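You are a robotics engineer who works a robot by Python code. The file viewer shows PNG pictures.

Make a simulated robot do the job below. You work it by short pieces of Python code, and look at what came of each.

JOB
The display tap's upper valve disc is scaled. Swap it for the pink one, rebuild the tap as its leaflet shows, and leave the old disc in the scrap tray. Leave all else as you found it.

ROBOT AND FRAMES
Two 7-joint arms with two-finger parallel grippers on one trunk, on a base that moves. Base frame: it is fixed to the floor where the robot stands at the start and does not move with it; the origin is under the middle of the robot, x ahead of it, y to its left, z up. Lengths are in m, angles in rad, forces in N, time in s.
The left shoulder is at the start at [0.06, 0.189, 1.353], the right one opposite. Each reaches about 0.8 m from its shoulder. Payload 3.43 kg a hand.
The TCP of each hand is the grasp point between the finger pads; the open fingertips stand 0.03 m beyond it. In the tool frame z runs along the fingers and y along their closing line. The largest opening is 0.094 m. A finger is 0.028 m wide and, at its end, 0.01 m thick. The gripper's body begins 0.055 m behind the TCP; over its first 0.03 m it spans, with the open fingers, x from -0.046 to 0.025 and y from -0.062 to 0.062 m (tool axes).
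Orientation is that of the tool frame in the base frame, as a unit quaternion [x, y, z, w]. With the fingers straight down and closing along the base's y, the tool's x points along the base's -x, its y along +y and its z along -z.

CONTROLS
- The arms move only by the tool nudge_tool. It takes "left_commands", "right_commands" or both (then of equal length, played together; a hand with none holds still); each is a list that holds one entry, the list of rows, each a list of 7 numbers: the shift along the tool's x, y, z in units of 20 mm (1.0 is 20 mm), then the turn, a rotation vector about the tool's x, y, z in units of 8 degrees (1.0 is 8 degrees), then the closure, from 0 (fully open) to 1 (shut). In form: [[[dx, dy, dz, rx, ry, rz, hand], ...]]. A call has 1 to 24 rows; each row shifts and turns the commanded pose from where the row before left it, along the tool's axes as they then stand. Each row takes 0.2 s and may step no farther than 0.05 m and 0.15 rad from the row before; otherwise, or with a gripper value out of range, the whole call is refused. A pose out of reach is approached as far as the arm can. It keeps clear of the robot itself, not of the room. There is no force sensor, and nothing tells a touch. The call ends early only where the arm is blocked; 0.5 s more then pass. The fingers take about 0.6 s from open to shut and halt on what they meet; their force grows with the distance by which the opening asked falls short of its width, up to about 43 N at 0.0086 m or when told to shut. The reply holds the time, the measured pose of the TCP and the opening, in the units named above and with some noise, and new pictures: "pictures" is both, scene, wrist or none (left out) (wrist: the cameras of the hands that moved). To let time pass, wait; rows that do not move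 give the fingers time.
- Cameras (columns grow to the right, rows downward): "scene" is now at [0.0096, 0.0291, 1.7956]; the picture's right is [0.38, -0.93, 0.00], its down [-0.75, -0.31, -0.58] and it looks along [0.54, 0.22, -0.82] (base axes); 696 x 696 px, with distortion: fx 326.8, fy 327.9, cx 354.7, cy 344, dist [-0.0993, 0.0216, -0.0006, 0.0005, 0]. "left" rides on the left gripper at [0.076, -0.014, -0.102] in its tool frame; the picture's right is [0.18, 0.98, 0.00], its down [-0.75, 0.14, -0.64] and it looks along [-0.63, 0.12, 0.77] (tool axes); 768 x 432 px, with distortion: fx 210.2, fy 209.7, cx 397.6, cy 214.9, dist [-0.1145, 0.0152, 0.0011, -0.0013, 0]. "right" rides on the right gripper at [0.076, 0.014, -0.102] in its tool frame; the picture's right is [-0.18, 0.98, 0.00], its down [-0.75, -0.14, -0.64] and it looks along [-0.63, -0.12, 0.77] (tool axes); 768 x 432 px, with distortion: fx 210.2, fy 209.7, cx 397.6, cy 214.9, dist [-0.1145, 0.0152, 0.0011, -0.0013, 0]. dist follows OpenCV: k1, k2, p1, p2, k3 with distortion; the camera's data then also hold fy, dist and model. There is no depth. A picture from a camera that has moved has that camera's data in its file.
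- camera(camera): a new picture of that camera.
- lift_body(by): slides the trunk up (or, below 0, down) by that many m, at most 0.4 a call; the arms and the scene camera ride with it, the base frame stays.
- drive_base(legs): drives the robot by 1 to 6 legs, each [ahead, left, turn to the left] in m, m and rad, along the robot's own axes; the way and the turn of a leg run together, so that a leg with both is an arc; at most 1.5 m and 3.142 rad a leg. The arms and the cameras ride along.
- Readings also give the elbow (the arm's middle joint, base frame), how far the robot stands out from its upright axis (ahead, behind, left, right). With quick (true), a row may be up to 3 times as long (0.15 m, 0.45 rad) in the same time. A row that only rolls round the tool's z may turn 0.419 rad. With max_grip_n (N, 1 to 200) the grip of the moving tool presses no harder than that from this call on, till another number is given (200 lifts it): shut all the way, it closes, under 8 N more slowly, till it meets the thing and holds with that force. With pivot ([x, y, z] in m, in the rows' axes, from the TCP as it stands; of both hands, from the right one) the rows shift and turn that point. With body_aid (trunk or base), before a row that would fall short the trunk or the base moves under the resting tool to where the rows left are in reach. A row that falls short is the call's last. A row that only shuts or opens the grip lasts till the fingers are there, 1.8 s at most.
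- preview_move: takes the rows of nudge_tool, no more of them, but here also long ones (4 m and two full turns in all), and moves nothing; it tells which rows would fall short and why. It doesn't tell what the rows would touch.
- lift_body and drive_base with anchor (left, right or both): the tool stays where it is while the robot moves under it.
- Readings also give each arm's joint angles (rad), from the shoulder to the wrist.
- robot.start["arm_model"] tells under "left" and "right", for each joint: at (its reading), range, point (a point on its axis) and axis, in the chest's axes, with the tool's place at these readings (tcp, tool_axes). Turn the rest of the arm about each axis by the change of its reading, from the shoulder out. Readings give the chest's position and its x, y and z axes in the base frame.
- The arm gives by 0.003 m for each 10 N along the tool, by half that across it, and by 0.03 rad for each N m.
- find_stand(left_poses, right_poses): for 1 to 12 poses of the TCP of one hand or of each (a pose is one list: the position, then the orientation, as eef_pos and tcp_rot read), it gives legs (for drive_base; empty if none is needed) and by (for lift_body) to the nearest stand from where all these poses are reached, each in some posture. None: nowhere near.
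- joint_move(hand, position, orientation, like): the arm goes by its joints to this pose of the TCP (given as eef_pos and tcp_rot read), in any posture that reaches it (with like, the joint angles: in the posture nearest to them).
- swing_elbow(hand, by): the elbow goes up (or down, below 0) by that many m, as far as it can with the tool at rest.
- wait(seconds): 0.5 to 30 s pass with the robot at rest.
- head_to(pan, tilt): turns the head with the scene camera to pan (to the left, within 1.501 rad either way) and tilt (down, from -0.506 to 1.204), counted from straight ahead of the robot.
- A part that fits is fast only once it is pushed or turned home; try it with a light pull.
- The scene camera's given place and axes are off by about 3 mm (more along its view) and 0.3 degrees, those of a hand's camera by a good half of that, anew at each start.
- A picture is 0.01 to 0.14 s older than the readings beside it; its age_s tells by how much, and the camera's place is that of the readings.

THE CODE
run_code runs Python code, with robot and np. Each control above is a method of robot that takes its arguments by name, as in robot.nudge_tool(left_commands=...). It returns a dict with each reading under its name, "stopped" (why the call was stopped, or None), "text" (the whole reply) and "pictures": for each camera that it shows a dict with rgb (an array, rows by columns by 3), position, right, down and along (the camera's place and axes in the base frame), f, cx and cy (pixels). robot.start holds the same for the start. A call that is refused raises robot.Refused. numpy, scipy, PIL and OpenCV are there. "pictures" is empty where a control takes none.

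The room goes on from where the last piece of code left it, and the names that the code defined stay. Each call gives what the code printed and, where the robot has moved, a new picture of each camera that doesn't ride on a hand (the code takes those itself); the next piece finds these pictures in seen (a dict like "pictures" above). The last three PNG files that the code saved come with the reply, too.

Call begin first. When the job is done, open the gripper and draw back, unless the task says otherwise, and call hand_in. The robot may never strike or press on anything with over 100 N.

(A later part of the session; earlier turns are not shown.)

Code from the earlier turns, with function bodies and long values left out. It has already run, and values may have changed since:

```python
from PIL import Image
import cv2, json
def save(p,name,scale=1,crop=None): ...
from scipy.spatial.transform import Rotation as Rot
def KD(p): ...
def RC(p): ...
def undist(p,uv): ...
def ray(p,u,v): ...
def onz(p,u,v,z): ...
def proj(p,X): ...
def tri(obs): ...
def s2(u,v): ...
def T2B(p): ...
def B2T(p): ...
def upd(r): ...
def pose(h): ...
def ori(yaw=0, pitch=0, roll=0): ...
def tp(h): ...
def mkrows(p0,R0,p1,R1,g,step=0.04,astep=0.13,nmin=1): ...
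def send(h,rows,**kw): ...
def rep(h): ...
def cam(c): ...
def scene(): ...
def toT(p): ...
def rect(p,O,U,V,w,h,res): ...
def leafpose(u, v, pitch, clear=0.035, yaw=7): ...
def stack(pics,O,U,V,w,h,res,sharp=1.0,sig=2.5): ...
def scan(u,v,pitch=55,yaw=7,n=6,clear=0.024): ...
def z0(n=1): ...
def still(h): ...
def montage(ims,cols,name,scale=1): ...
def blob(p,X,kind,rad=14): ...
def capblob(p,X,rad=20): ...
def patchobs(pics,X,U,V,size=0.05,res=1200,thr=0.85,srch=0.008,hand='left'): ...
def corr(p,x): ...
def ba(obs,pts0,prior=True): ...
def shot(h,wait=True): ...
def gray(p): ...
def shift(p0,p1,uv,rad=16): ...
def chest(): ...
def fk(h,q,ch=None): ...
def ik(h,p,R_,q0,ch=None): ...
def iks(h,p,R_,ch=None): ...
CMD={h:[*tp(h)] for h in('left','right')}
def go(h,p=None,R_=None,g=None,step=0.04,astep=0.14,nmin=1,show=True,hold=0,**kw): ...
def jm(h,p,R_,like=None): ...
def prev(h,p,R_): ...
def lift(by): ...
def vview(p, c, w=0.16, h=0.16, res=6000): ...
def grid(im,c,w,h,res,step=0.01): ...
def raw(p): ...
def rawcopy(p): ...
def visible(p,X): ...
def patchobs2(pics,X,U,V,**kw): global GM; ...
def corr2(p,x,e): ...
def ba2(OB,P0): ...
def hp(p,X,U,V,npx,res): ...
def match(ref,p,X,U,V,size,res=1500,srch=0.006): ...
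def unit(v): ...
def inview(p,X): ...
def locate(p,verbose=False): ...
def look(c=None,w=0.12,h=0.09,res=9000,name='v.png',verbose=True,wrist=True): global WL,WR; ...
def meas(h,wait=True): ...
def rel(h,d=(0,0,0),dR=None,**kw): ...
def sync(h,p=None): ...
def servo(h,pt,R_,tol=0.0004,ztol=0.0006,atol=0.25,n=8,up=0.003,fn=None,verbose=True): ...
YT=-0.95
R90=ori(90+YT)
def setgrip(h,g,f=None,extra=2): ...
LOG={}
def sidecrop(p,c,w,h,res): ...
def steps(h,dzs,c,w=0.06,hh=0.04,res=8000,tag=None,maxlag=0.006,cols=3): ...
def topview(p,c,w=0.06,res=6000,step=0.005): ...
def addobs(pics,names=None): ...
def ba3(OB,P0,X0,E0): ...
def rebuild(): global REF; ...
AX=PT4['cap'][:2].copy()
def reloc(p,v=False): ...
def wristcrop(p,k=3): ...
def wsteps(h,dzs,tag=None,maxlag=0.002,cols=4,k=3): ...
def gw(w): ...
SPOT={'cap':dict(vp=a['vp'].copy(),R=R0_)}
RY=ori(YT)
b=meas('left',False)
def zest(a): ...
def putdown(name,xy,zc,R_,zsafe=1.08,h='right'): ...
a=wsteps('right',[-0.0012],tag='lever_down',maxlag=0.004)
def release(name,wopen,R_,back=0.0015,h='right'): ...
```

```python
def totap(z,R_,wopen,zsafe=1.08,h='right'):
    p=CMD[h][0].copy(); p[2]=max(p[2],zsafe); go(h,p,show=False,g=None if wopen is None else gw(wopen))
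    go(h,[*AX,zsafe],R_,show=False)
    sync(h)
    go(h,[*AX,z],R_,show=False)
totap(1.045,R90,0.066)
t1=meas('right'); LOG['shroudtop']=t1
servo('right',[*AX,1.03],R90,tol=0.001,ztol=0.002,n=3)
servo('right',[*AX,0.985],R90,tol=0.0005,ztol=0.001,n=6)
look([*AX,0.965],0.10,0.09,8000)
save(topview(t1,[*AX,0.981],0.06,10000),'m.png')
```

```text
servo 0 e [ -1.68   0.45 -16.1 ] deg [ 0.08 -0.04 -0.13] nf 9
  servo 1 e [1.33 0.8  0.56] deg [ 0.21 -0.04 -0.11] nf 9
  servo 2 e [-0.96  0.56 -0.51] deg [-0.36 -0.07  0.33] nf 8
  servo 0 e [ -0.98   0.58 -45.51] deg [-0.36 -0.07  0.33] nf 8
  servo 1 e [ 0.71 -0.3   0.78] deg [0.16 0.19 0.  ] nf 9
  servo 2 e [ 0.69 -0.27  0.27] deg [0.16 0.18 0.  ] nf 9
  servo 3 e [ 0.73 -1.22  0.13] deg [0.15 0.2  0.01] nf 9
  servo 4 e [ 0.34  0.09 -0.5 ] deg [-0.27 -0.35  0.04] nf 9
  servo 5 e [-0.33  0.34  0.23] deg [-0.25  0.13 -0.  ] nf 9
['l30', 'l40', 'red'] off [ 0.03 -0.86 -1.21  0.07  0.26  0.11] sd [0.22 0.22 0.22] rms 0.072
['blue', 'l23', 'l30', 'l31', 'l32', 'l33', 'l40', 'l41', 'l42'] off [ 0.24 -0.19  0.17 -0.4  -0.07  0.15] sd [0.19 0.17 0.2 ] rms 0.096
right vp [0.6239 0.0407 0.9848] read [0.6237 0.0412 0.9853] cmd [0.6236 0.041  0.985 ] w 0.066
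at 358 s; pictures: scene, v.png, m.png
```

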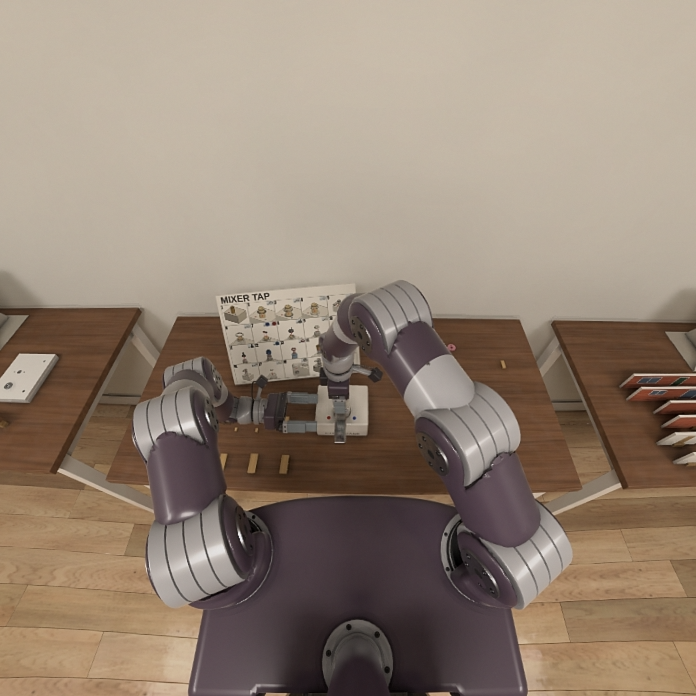

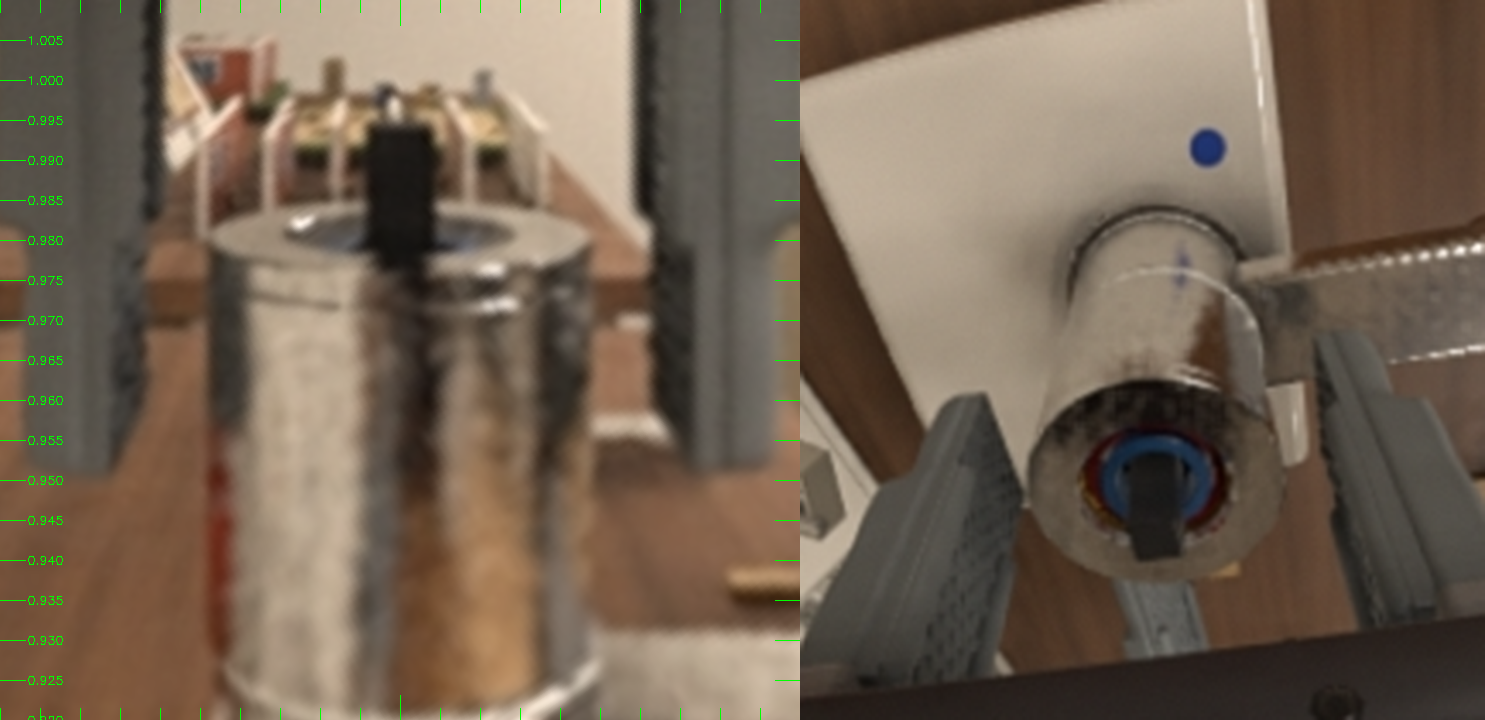

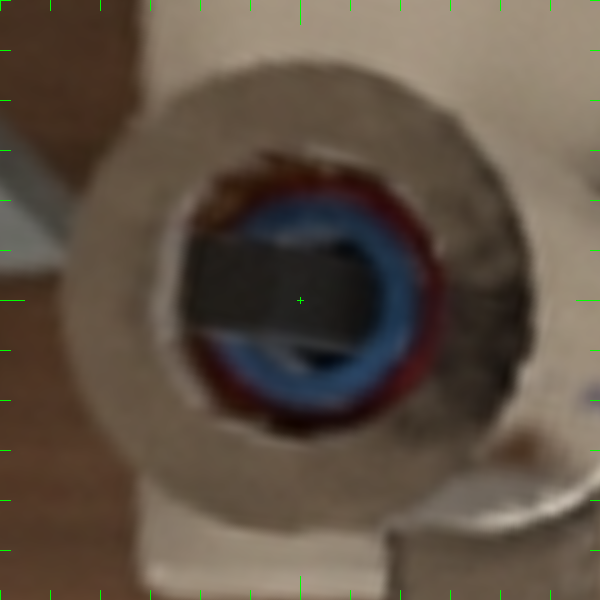

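```python
setgrip('right',1.0,30,4)
a=meas('right'); b=meas('left',False); LOG['shroud']=[(a,b)]; print(a['vp'])
steps('right',[0.0015,0.002,0.004,0.012,0.016,0.016],[*AX,0.965],w=0.08,hh=0.10,res=5000,tag='shroud',maxlag=0.003)
```

```text
right width 0.0472
[0.6244 0.0409 0.9851]
cmd z 0.9865 vp [0.6243 0.0407 0.9861] lag [-0.7  0.3  0.4] w 0.0472 tilt [ 0.06  0.16 -0.  ]
cmd z 0.9885 vp [0.6245 0.0407 0.9888] lag [-0.9  0.4 -0.3] w 0.0472 tilt [0.06 0.22 0.01]
cmd z 0.9925 vp [0.6247 0.0406 0.9924] lag [-1.1  0.5  0.1] w 0.0472 tilt [0.07 0.26 0.02]
cmd z 1.0045 vp [0.6237 0.0411 1.0042] lag [-0.1 -0.1  0.3] w 0.0472 tilt [ 0.01  0.12 -0.07]
cmd z 1.0205 vp [0.6235 0.041  1.0208] lag [ 0.1  0.1 -0.3] w 0.0472 tilt [ 0.08  0.12 -0.06]
cmd z 1.0365 vp [0.623  0.0403 1.0367] lag [ 0.6  0.7 -0.2] w 0.0472 tilt [ 0.02  0.11 -0.04]
at 368 s; pictures: scene, m.png
```

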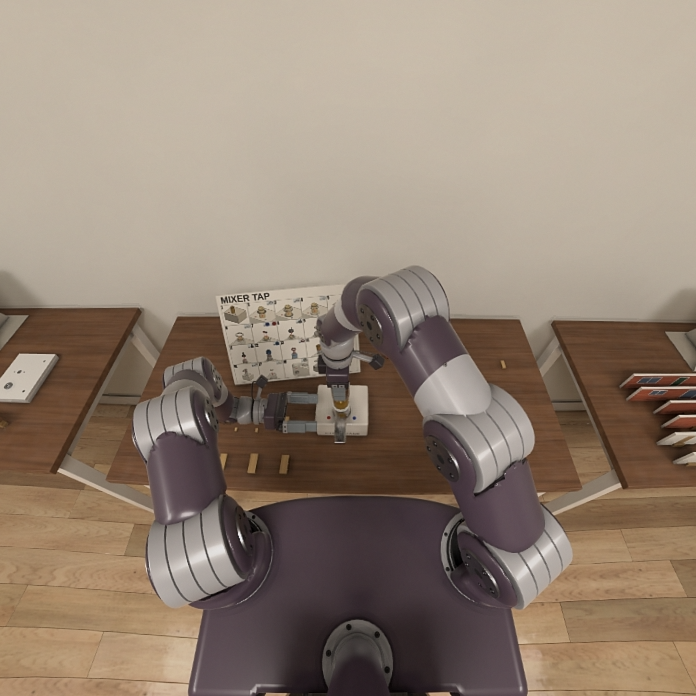

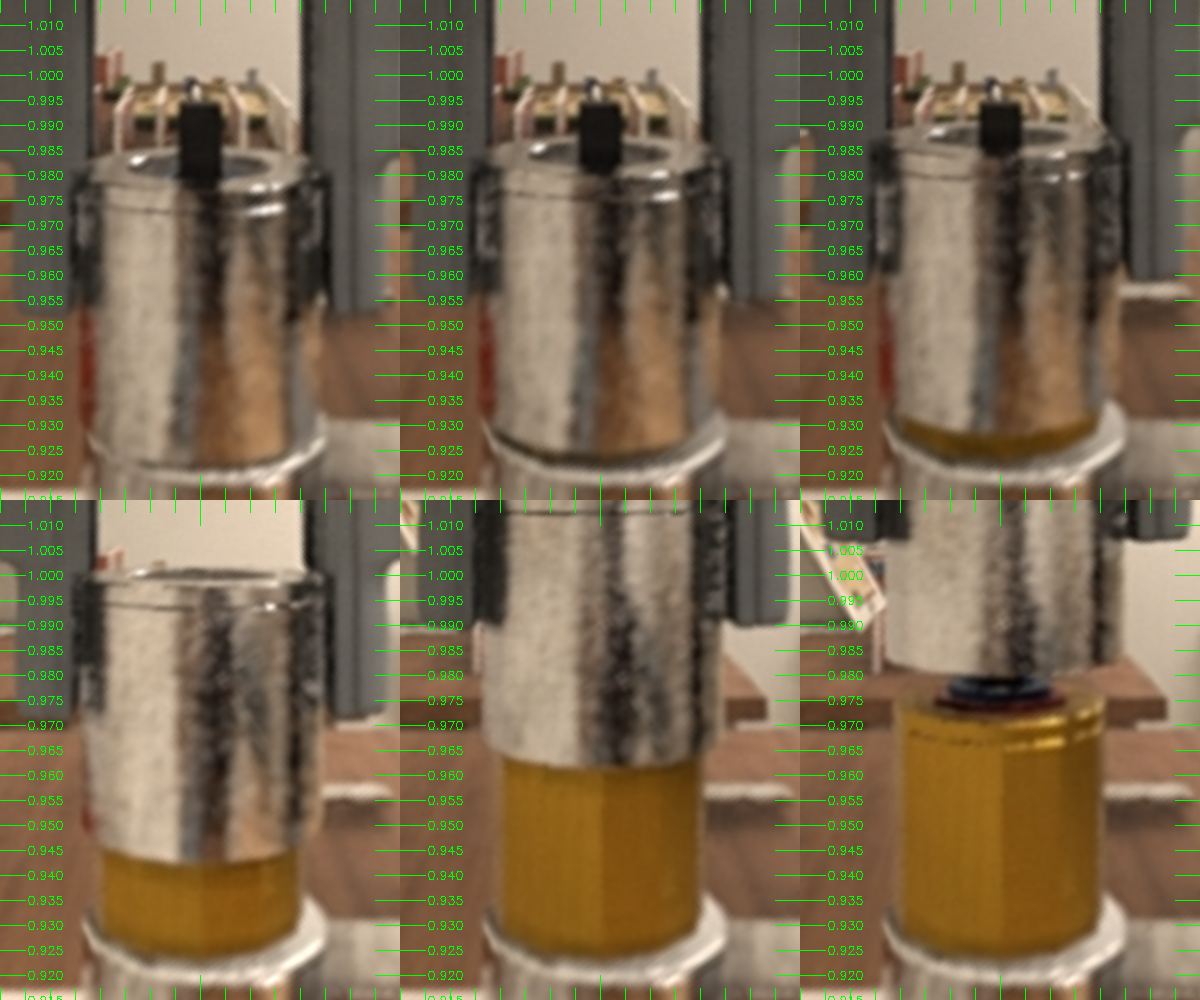

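```python
steps('right',[0.018],[*AX,0.965],w=0.08,hh=0.10,res=8000,tag='shroud',maxlag=0.003,cols=1)
import shutil; shutil.copy('m.png','v.png')
def putdown(name,xy,zc,R_,zsafe=1.08,h='right',dzs=(-0.003,-0.002,-0.0015,-0.0012,-0.0012,-0.0012),maxlag=0.0019):
    p=CMD[h][0].copy(); p[2]=max(p[2],zsafe); go(h,p,show=False)
    go(h,[xy[0],min(xy[1],-0.16),zsafe],R_,show=False); go(h,[*xy,zsafe],R_,show=False)
    go(h,[*xy,zc+0.02],R_,show=False); sync(h); go(h,[*xy,zc+0.008],R_,show=False)
    servo(h,[*xy,zc+0.006],R_,tol=0.0015,ztol=0.001,atol=0.3,n=4)
    return wsteps(h,dzs,tag=name+'_down',maxlag=maxlag,cols=6,k=2)
a=putdown('shroud',(0.67,-0.21),0.853,RY)
```

```text
cmd z 1.0545 vp [0.6234 0.0406 1.0546] lag [ 0.1  0.5 -0.1] w 0.0472 tilt [ 0.02  0.17 -0.08]
  servo 0 e [-0.44 -0.6  -2.13] deg [-0.02 -0.01  0.09] nf 3
  servo 1 e [-0.96  1.33  0.97] deg [-0.04  0.1  -0.  ] nf 3
  servo 2 e [-0.05  0.05 -0.38] deg [-0.02  0.12  0.  ] nf 3
cmd z 0.8560 vp [ 0.67   -0.2098  0.857 ] read [ 0.6696 -0.2106  0.8566] lag [-0.  -0.2 -1. ] nf 3 w 0.0472 tilt [ 0.04 -0.02 -0.01]
cmd z 0.8540 vp [ 0.669  -0.2093  0.8541] read [ 0.6697 -0.2093  0.8541] lag [ 1.  -0.7 -0.1] nf 3 w 0.0472 tilt [-0.01 -0.14 -0.12]
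cmd z 0.8525 vp [ 0.6696 -0.209   0.8531] read [ 0.6703 -0.2083  0.8533] lag [ 0.4 -1.  -0.6] nf 3 w 0.0472 tilt [ 0.02 -0.07 -0.02]
cmd z 0.8513 vp [ 0.6696 -0.2095  0.8527] read [ 0.6704 -0.2088  0.8529] lag [ 0.4 -0.5 -1.4] nf 3 w 0.0472 tilt [ 0.03 -0.09 -0.01]
cmd z 0.8501 vp [ 0.6696 -0.2096  0.8526] read [ 0.6704 -0.2088  0.8529] lag [ 0.4 -0.4 -2.5] nf 3 w 0.0472 tilt [ 0.03 -0.09 -0.02]
lag limit
at 385 s; pictures: scene, v.png, m.png
```

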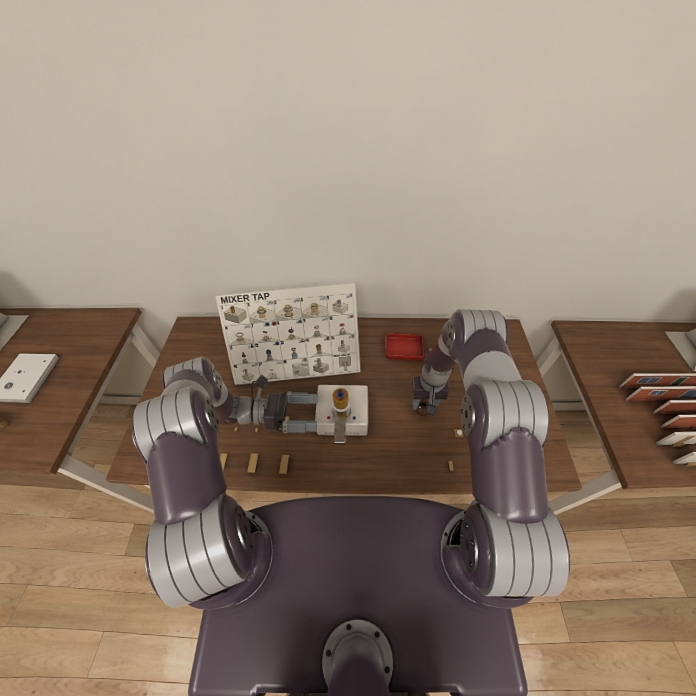

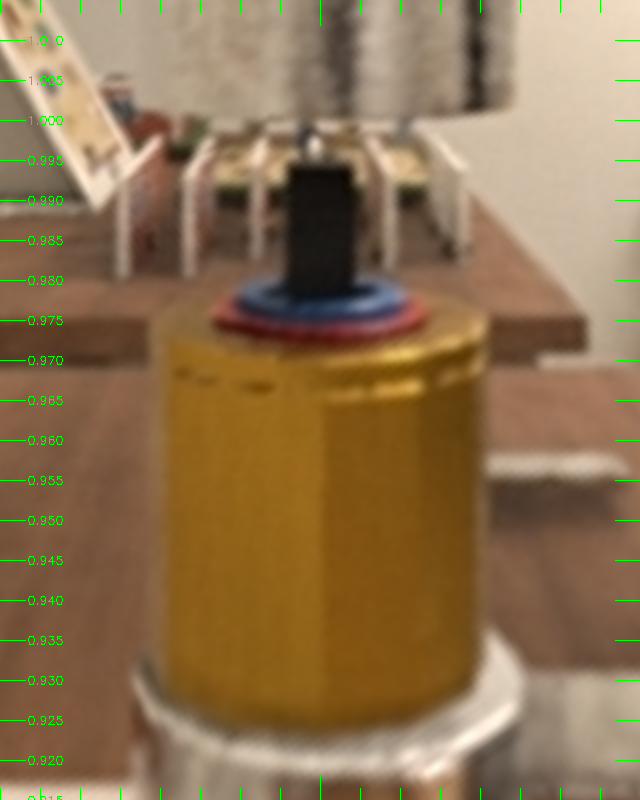

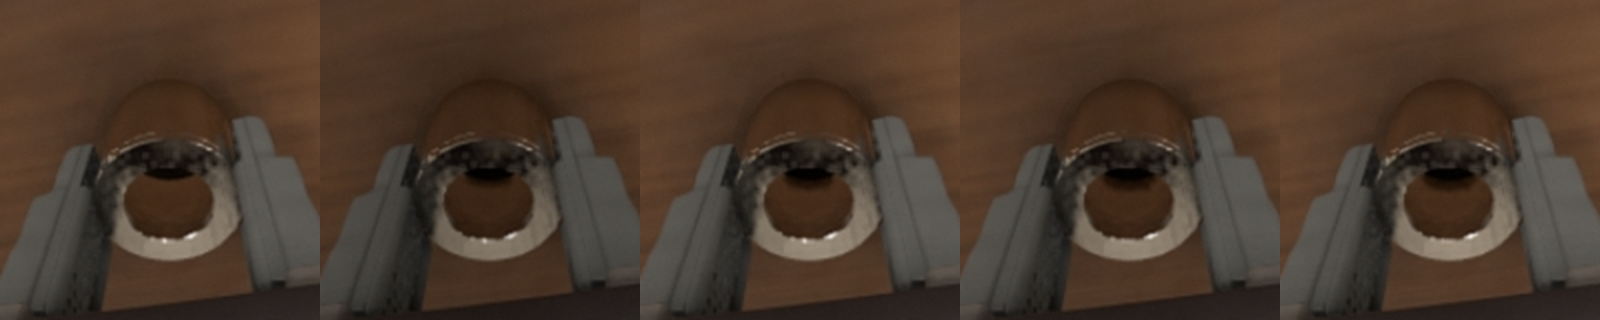

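```python
release('shroud',0.066,RY,0.002); shutil.copy('m.png','v.png')
totap(1.05,R90,0.060)
go('right',[AX[0],AX[1]+0.05,1.04],R90); t1=meas('right')
go('right',[AX[0],AX[1]+0.075,1.04],R90); t2=meas('right')
go('right',[*AX,1.04],R90); t3=meas('right'); LOG['nuttop']=[t1,t2,t3]
montage([topview(t,[*AX,0.975],0.06,10000) for t in(t1,t2,t3)],3,'m.png')
```

```text
right width 0.0666
shroud [ 0.6696 -0.2095  0.8527]
right at [0.6252 0.0925 1.0388] err mm [ 1.6  1.4 -1.2] deg [-0.3   0.21  0.11] w 0.0604
right at [0.6243 0.1161 1.0407] err mm [0.7 0.1 0.7] deg [-0.14  0.18  0.18] w 0.0604
right at [0.623  0.0401 1.0431] err mm [-0.6 -0.9  3.1] deg [0.   0.   0.18] w 0.0604
at 400 s; pictures: scene, v.png, m.png
```

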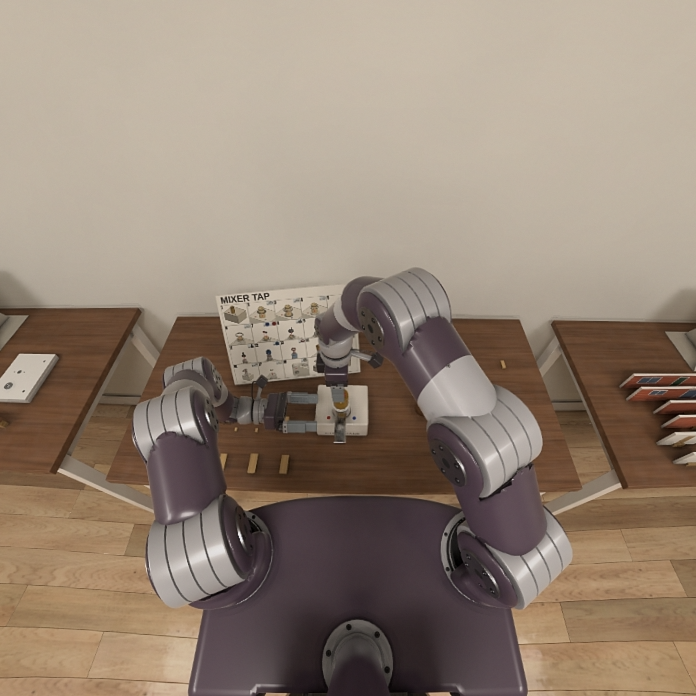

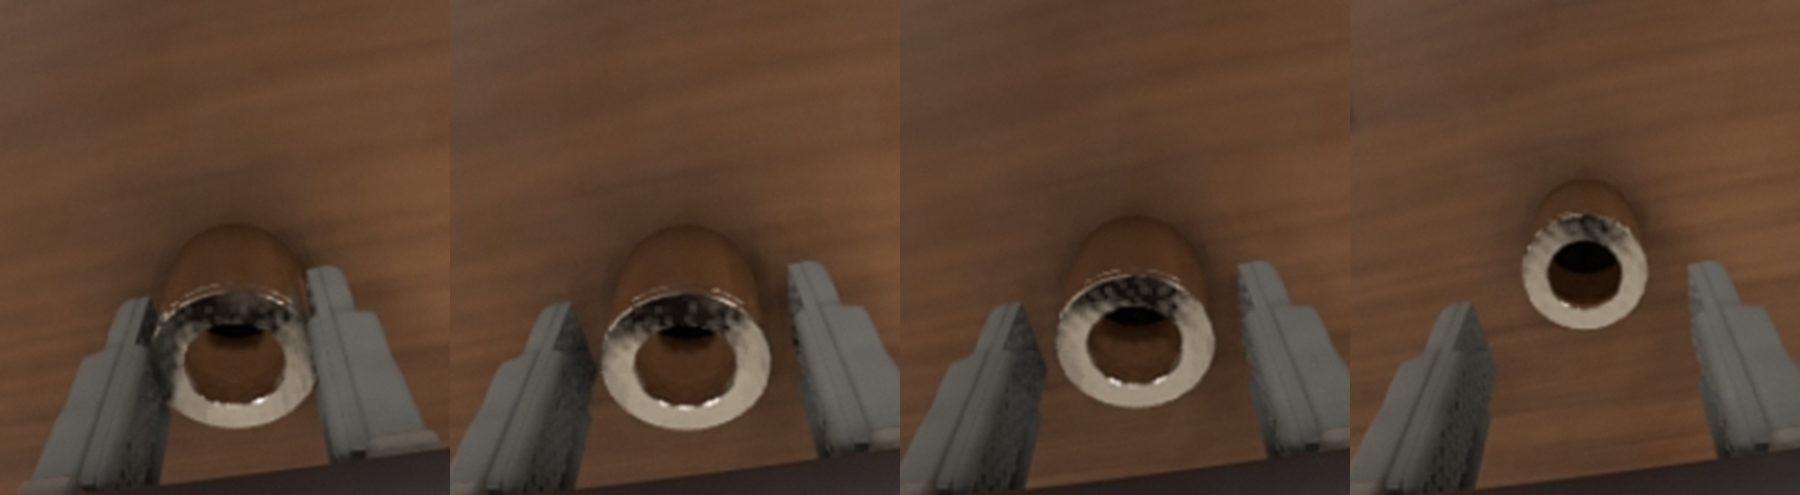

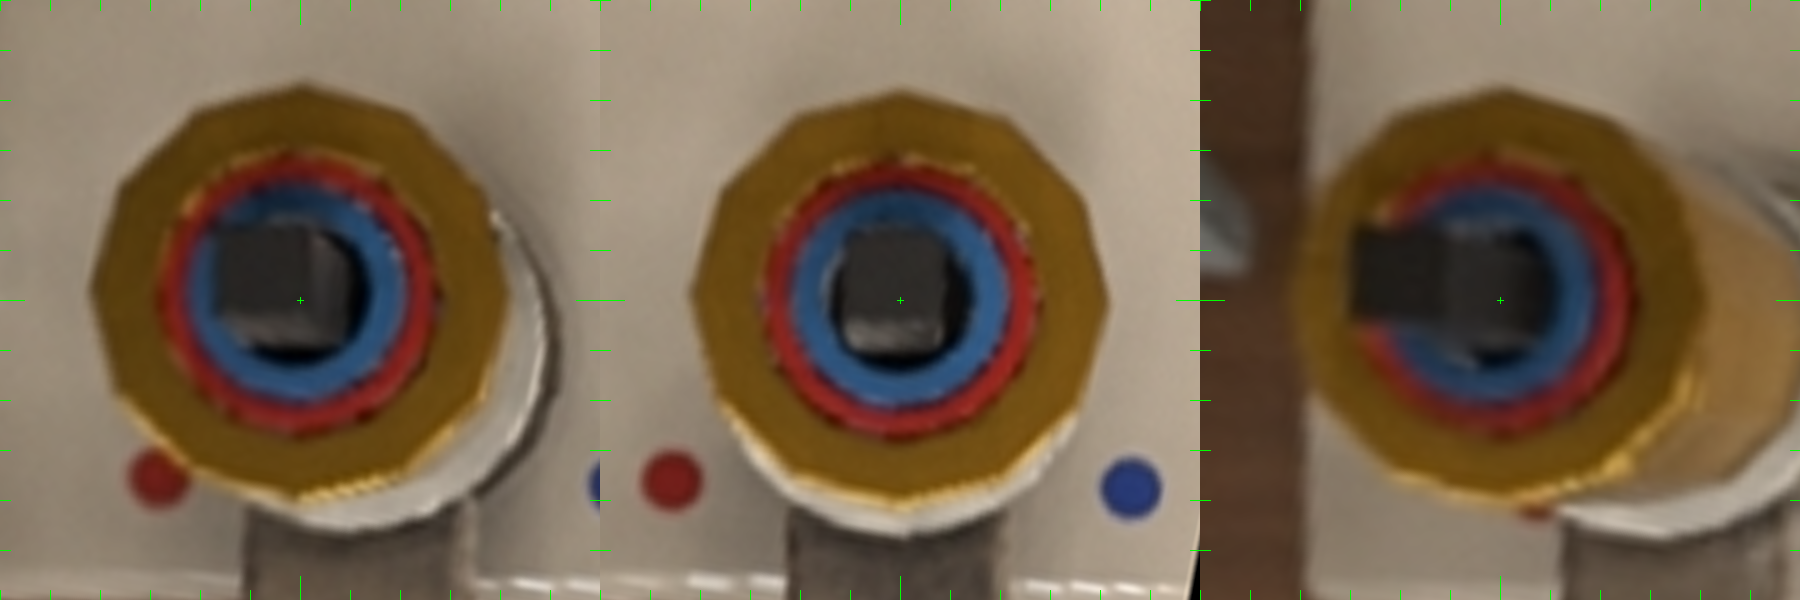

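```python
AX=np.array([0.6240,0.0410])
R75=ori(75+YT)
go('right',[*AX,1.03],R75,show=False)
servo('right',[*AX,1.03],R75,tol=0.001,ztol=0.002,n=3)
go('right',[*AX,0.984],R75,show=False)
servo('right',[*AX,0.982],R75,tol=0.0005,ztol=0.001,n=6)
setgrip('right',1.0,30,4)
a=meas('right'); b=meas('left',False); LOG['nut']=[(a,b)]; print(a['vp'])
steps('right',[0.0015,0.0015,0.0015],[*AX,0.965],w=0.08,hh=0.10,res=5000,tag='nut',maxlag=0.0025)
```

```text
servo 0 e [-0.07 -1.08 -0.18] deg [ 0.   -0.14  0.02] nf 5
  servo 1 e [-0.11  0.07 -0.22] deg [-0.03 -0.03 -0.03] nf 5
  servo 0 e [-0.63  1.46 -4.11] deg [-0.07 -0.17 -0.06] nf 5
  servo 1 e [-0.3  -0.32  1.52] deg [ 0.02 -0.01 -0.  ] nf 5
  servo 2 e [ 0.65  0.05 -1.01] deg [-0.01 -0.1  -0.09] nf 5
  servo 3 e [-0.33 -0.59  0.43] deg [-0.02  0.35 -0.06] nf 5
  servo 4 e [-0.03 -0.24  0.79] deg [ 0.08 -0.09 -0.02] nf 5
right width 0.0406
[0.6242 0.041  0.9818]
cmd z 0.9835 vp [0.6242 0.0411 0.9819] lag [-0.2 -0.1  1.6] w 0.0406 tilt [-0.01 -0.01  0.05]
cmd z 0.9850 vp [0.6242 0.041  0.9819] lag [-0.2 -0.   3.1] w 0.0406 tilt [ 0.06 -0.01  0.08]
lag limit
at 414 s; pictures: scene, m.png
```

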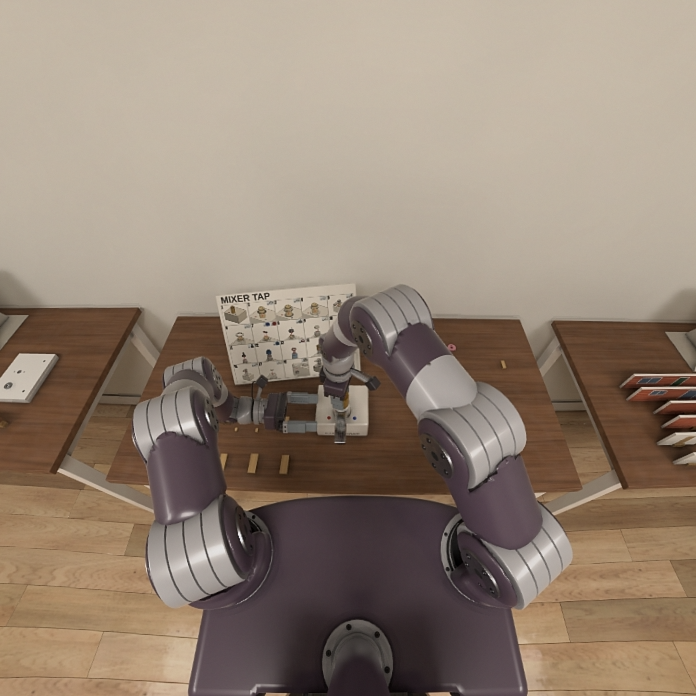

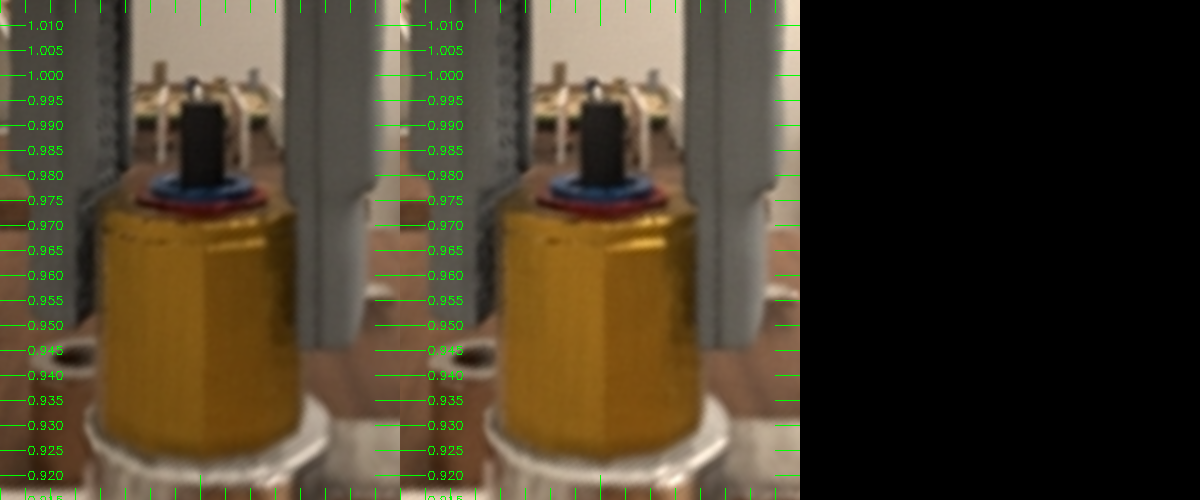

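```python
rel('right',(0,0,-0.0022),nmin=2)
def yawof(R_): 
    x=R_[:,0]; return np.degrees(np.arctan2(-x[1],-x[0]))
def turns(h,das,dz=0.0,c=None,tag=None,maxlag=2.0,w=0.08,hh=0.07,res=5000,cols=4):
    ims=[]; c=[*AX,0.955] if c is None else c
    for da in das:
        rel(h,(0,0,dz*abs(da)/360),Rot.from_euler('z',da,degrees=True).as_matrix(),nmin=2,astep=0.1); a=meas(h); b=meas('left',False)
        lag=CMD[h][0]-a['vp']; rv=np.degrees(Rot.from_matrix(CMD[h][1]@a['vR'].T).as_rotvec())
        print('yaw cmd %.1f is %.1f'%(yawof(CMD[h][1]),yawof(a['vR'])),'vp',a['vp'],'lag',(lag*1e3).round(1),'rot lag',rv.round(2),'w',a['w'],'nf',a['nf'],'q7',a['q'][6])
        ims.append(sidecrop(b,c,w,hh,res))
        if tag: LOG.setdefault(tag,[]).append((a,b))
        if abs(rv[2])>maxlag: print('turn lag limit'); break
    montage(ims,min(cols,len(ims)),'m.png')
turns('right',[2,2,4,7],tag='nut')
```

```text
yaw cmd 76.0 is 75.7 vp [0.6241 0.0412 0.9819] lag [-0.1 -0.2  0.9] rot lag [ 0.1  -0.02  0.34] w 0.0406 nf 6 q7 -0.782
yaw cmd 78.1 is 77.9 vp [0.6242 0.0413 0.9822] lag [-0.2 -0.3  0.6] rot lag [ 0.27 -0.07  0.2 ] w 0.0406 nf 5 q7 -0.815
yaw cmd 82.0 is 82.0 vp [0.6242 0.0412 0.9819] lag [-0.2 -0.2  0.9] rot lag [ 0.13 -0.    0.03] w 0.0406 nf 6 q7 -0.892
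yaw cmd 89.1 is 88.8 vp [0.6242 0.0413 0.9821] lag [-0.2 -0.3  0.7] rot lag [ 0.3  -0.02  0.28] w 0.0406 nf 9 q7 -1.005
at 420 s; pictures: scene, m.png
```

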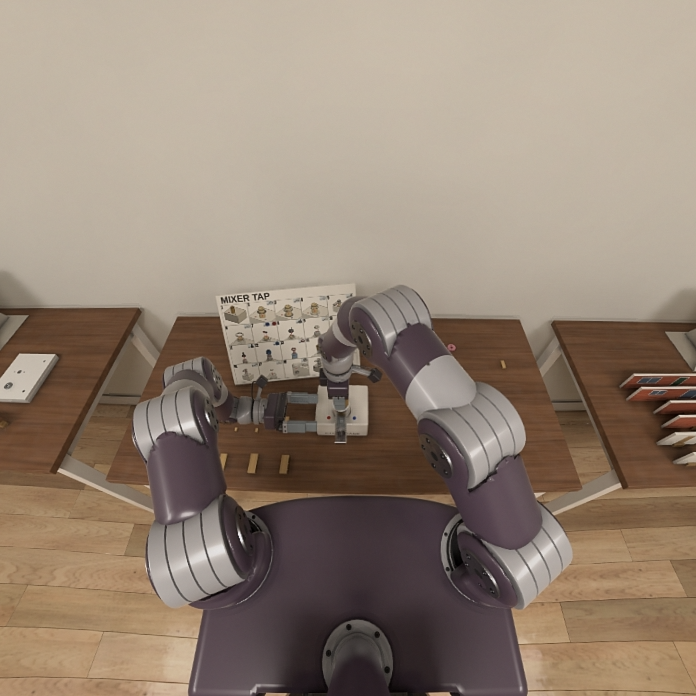

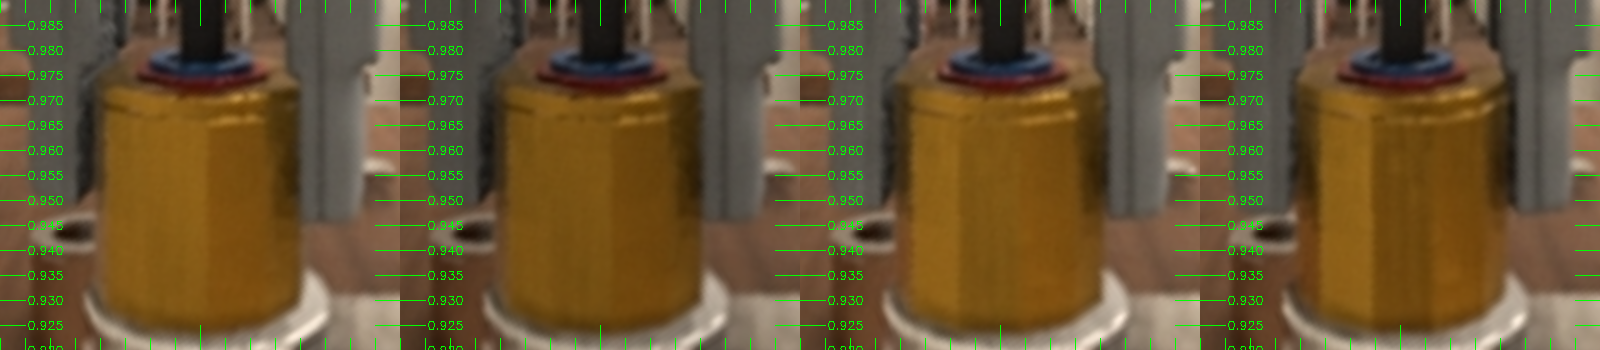

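```python
turns('right',[15,15,15,15,15,15],dz=0.002,tag='nut',cols=3)
```

```text
yaw cmd 104.0 is 103.8 vp [0.6241 0.0412 0.9822] lag [-0.1 -0.2  0.7] rot lag [ 0.17 -0.    0.27] w 0.0406 nf 10 q7 -1.269
yaw cmd 119.0 is 118.7 vp [0.6243 0.0409 0.9824] lag [-0.3  0.1  0.6] rot lag [ 0.1  -0.06  0.31] w 0.0406 nf 11 q7 -1.527
yaw cmd 134.1 is 134.0 vp [0.624  0.0412 0.9823] lag [-0.  -0.2  0.8] rot lag [0.16 0.05 0.06] w 0.0406 nf 9 q7 -1.794
yaw cmd 149.0 is 148.9 vp [0.6242 0.0415 0.9822] lag [-0.2 -0.5  1. ] rot lag [ 0.09 -0.01  0.12] w 0.0406 nf 9 q7 -2.058
yaw cmd 164.1 is 164.0 vp [0.624  0.0411 0.982 ] lag [-0.  -0.1  1.2] rot lag [-0.   -0.05  0.07] w 0.0406 nf 6 q7 -2.321
yaw cmd 179.1 is 178.7 vp [0.6243 0.0419 0.9822] lag [-0.3 -0.9  1.1] rot lag [ 0.13 -0.18  0.3 ] w 0.0406 nf 3 q7 -2.583
at 429 s; pictures: scene, m.png
```

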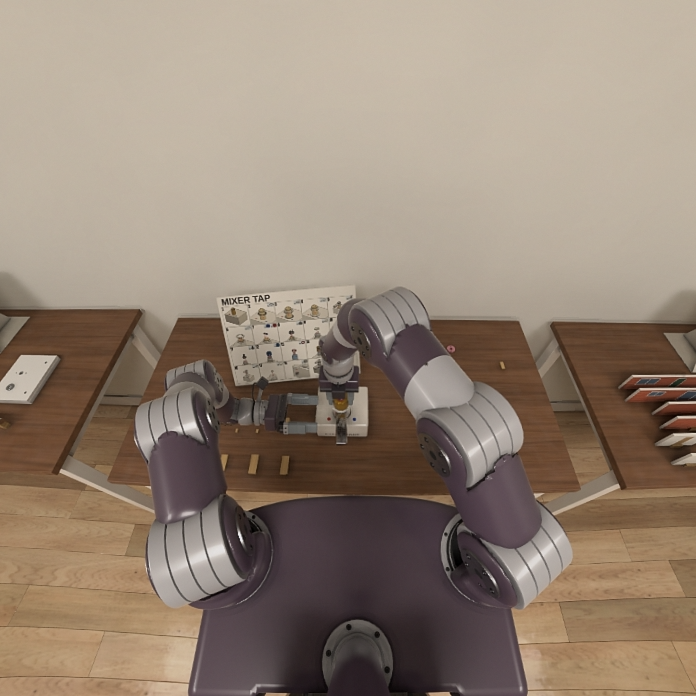

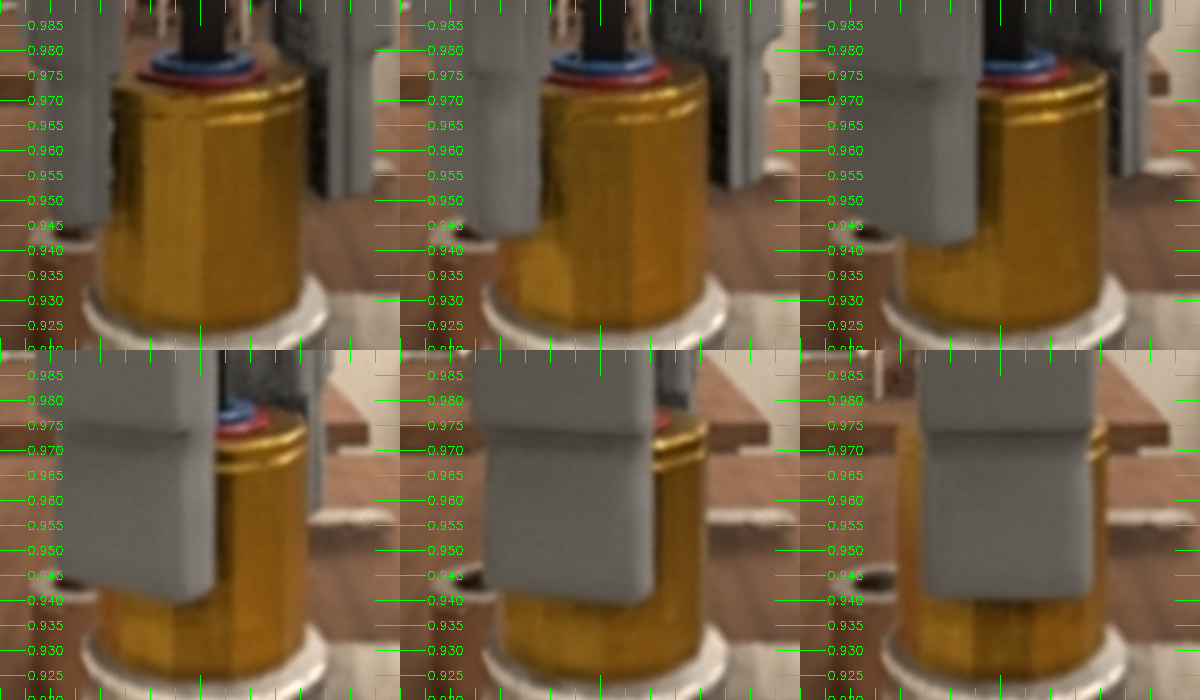

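```python
def edgez(b,x0,x1,z0,z1,res=20000,sign=1,ch=None):
    im,U=vview(b,[*AX,(z0+z1)/2],0.06,z1-z0,res); im=im.astype(float)
    s=im[...,2] if ch is None else ch(im)
    pr=s[:,int((x0+0.03)*res):int((x1+0.03)*res)].mean(1); g=np.gradient(cv2.GaussianBlur(pr[:,None],(0,0),4).ravel())*sign
    j=np.argmax(g[5:-5])+5; w=np.clip(g[max(0,j-25):j+26]-0.5*g[j],0,None); jj=(w*np.arange(max(0,j-25),max(0,j-25)+len(w))).sum()/w.sum()
    return z1-(jj+.5)/res
for a,b in LOG['nut']: print('%.1f'%yawof(a['vR']),'%.2f'%(a['vp'][2]*1e3),'%.2f'%(1e3*edgez(b,-0.008,0.008,0.9215,0.930)))
steps('right',[0.001,0.001],[*AX,0.955],w=0.08,hh=0.07,res=5000,tag='nut',maxlag=0.0035)
```

```text
74.1 981.85 922.52
74.1 981.86 922.85
74.1 981.94 922.96
75.7 981.91 923.03
77.9 982.20 923.18
82.0 981.89 923.09
88.8 982.06 923.14
103.8 982.17 923.24
118.7 982.41 923.33
134.0 982.27 923.35
148.9 982.17 923.43
164.0 982.01 923.37
178.7 982.17 923.38
cmd z 0.9843 vp [0.6243 0.0419 0.9822] lag [-0.3 -0.9  2.1] w 0.0406 tilt [-0.13  0.19 -0.34]
cmd z 0.9853 vp [0.6243 0.0419 0.9822] lag [-0.3 -0.9  3.1] w 0.0406 tilt [-0.12  0.21 -0.34]
at 431 s; pictures: scene, m.png
```

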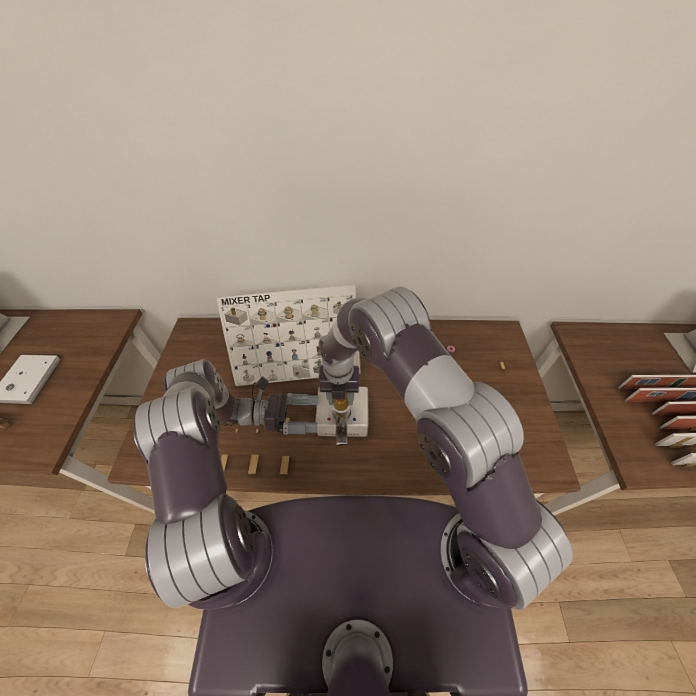

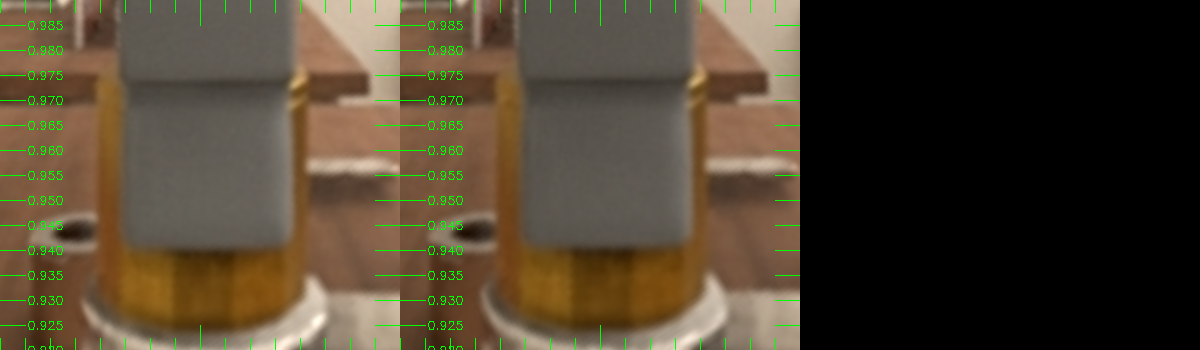

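```python
rel('right',(0,0,-0.003),nmin=2)
NUT={'turned':105.0}
def spin(h,da,dz=0.0):
    n=int(np.ceil(abs(da)/100))
    for i in range(n): rel(h,(0,0,dz/n),Rot.from_euler('z',da/n,degrees=True).as_matrix(),astep=0.14)
setgrip('right',gw(0.054),None,3)
sync('right'); go('right',[*AX,0.9822],ori(179.05),show=False)
spin('right',-300)
a=servo('right',[*AX,0.9822],ori(-120.95),tol=0.0005,ztol=0.001,n=5); print(a['q'])
setgrip('right',1.0,30,4)
a=sync('right'); print(a['vp'],a['w']); go('right',[*AX,a['vp'][2]+0.001],ori(-120.95),show=False)
turns('right',[30]*6,dz=0.0015,tag='nut',cols=3); NUT['turned']+=180
```

```text
right width 0.0538
  servo 0 e [-0.57 -0.84  0.23] deg [ 0.18  0.04 -0.52] nf 2
  servo 1 e [ 0.52 -0.5  -0.02] deg [-0.15 -0.01  0.09] nf 2
  servo 2 e [0.4  0.45 0.64] deg [-0.25 -0.04 -0.02] nf 2
  servo 3 e [-0.67  0.47 -0.22] deg [-0.23  0.03 -0.02] nf 2
  servo 4 e [-0.35 -0.36 -0.28] deg [ 0.4  -0.03  0.07] nf 2
[-0.536, 0.873, 0.367, 1.386, -0.009, 0.517, 2.656]
right width 0.0406
[0.6239 0.0411 0.9828] 0.0406
yaw cmd -91.0 is -90.9 vp [0.6235 0.0409 0.9825] lag [0.5 0.1 1.5] rot lag [ 0.38 -0.08 -0.04] w 0.0406 nf 4 q7 2.135
yaw cmd -61.0 is -61.3 vp [0.6238 0.0407 0.9826] lag [0.2 0.3 1.5] rot lag [0.21 0.08 0.36] w 0.0406 nf 7 q7 1.614
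yaw cmd -31.0 is -31.2 vp [0.624  0.0407 0.9834] lag [-0.   0.3  0.8] rot lag [0.11 0.06 0.22] w 0.0406 nf 10 q7 1.086
yaw cmd -1.0 is -1.1 vp [0.6243 0.0408 0.9839] lag [-0.3  0.2  0.4] rot lag [ 0.05 -0.16  0.11] w 0.0406 nf 6 q7 0.553
yaw cmd 29.0 is 28.8 vp [0.6244 0.0409 0.984 ] lag [-0.4  0.1  0.4] rot lag [ 0.1  -0.04  0.27] w 0.0406 nf 4 q7 0.035
yaw cmd 59.0 is 59.0 vp [0.6242 0.0409 0.9847] lag [-0.2  0.1 -0.1] rot lag [0.09 0.01 0.02] w 0.0406 nf 2 q7 -0.49
at 465 s; pictures: scene, m.png
```

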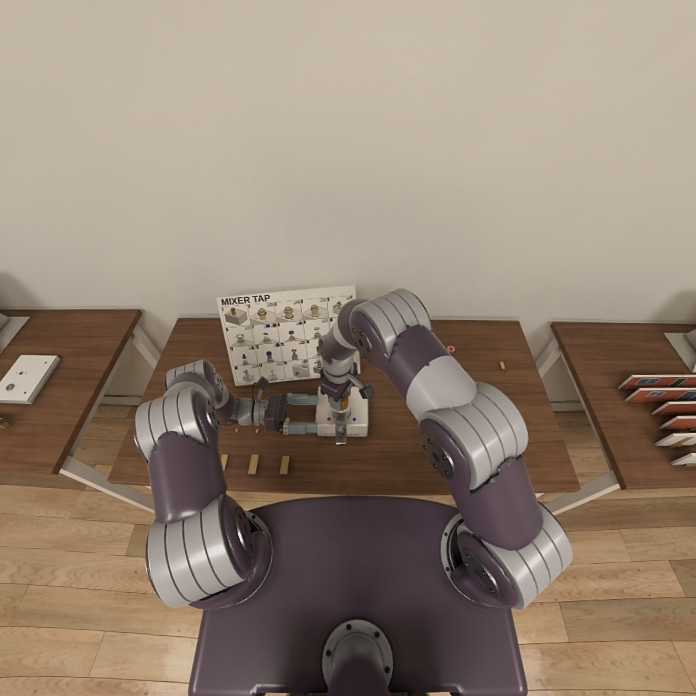

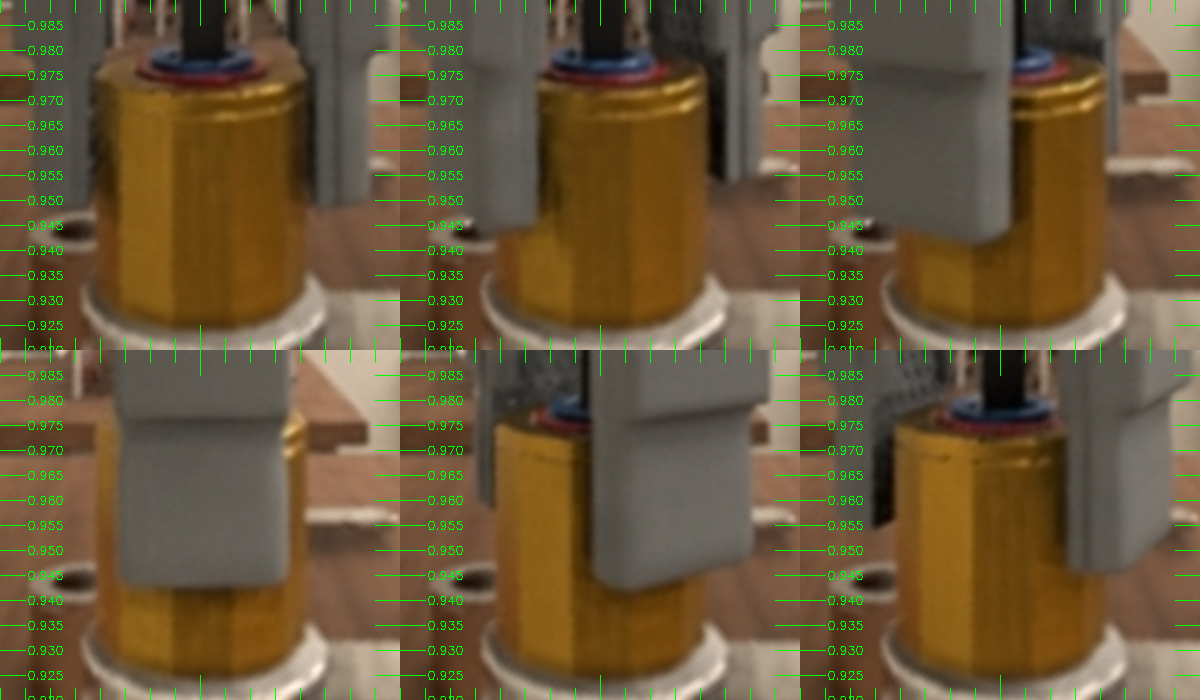

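```python
for a,b in LOG['nut'][-8:]: print('%.1f'%yawof(a['vR']),'%.2f'%(a['vp'][2]*1e3),'%.2f'%(1e3*edgez(b,-0.008,0.008,0.9215,0.930)))
steps('right',[0.0015,0.0015,0.003],[*AX,0.955],w=0.08,hh=0.07,res=6000,tag='nut',maxlag=0.0025)
```

```text
178.7 982.16 923.50
178.7 982.20 923.78
-90.9 982.49 923.79
-61.3 982.57 923.90
-31.2 983.41 923.97
-1.1 983.92 923.99
28.8 984.03 923.87
59.0 984.70 923.83
cmd z 0.9861 vp [0.6242 0.0409 0.9846] lag [-0.2  0.1  1.5] w 0.0406 tilt [-0.08 -0.01 -0.05]
cmd z 0.9876 vp [0.6242 0.0409 0.9847] lag [-0.2  0.1  2.9] w 0.0406 tilt [-0.12  0.02 -0.06]
lag limit
at 467 s; pictures: scene, m.png
```

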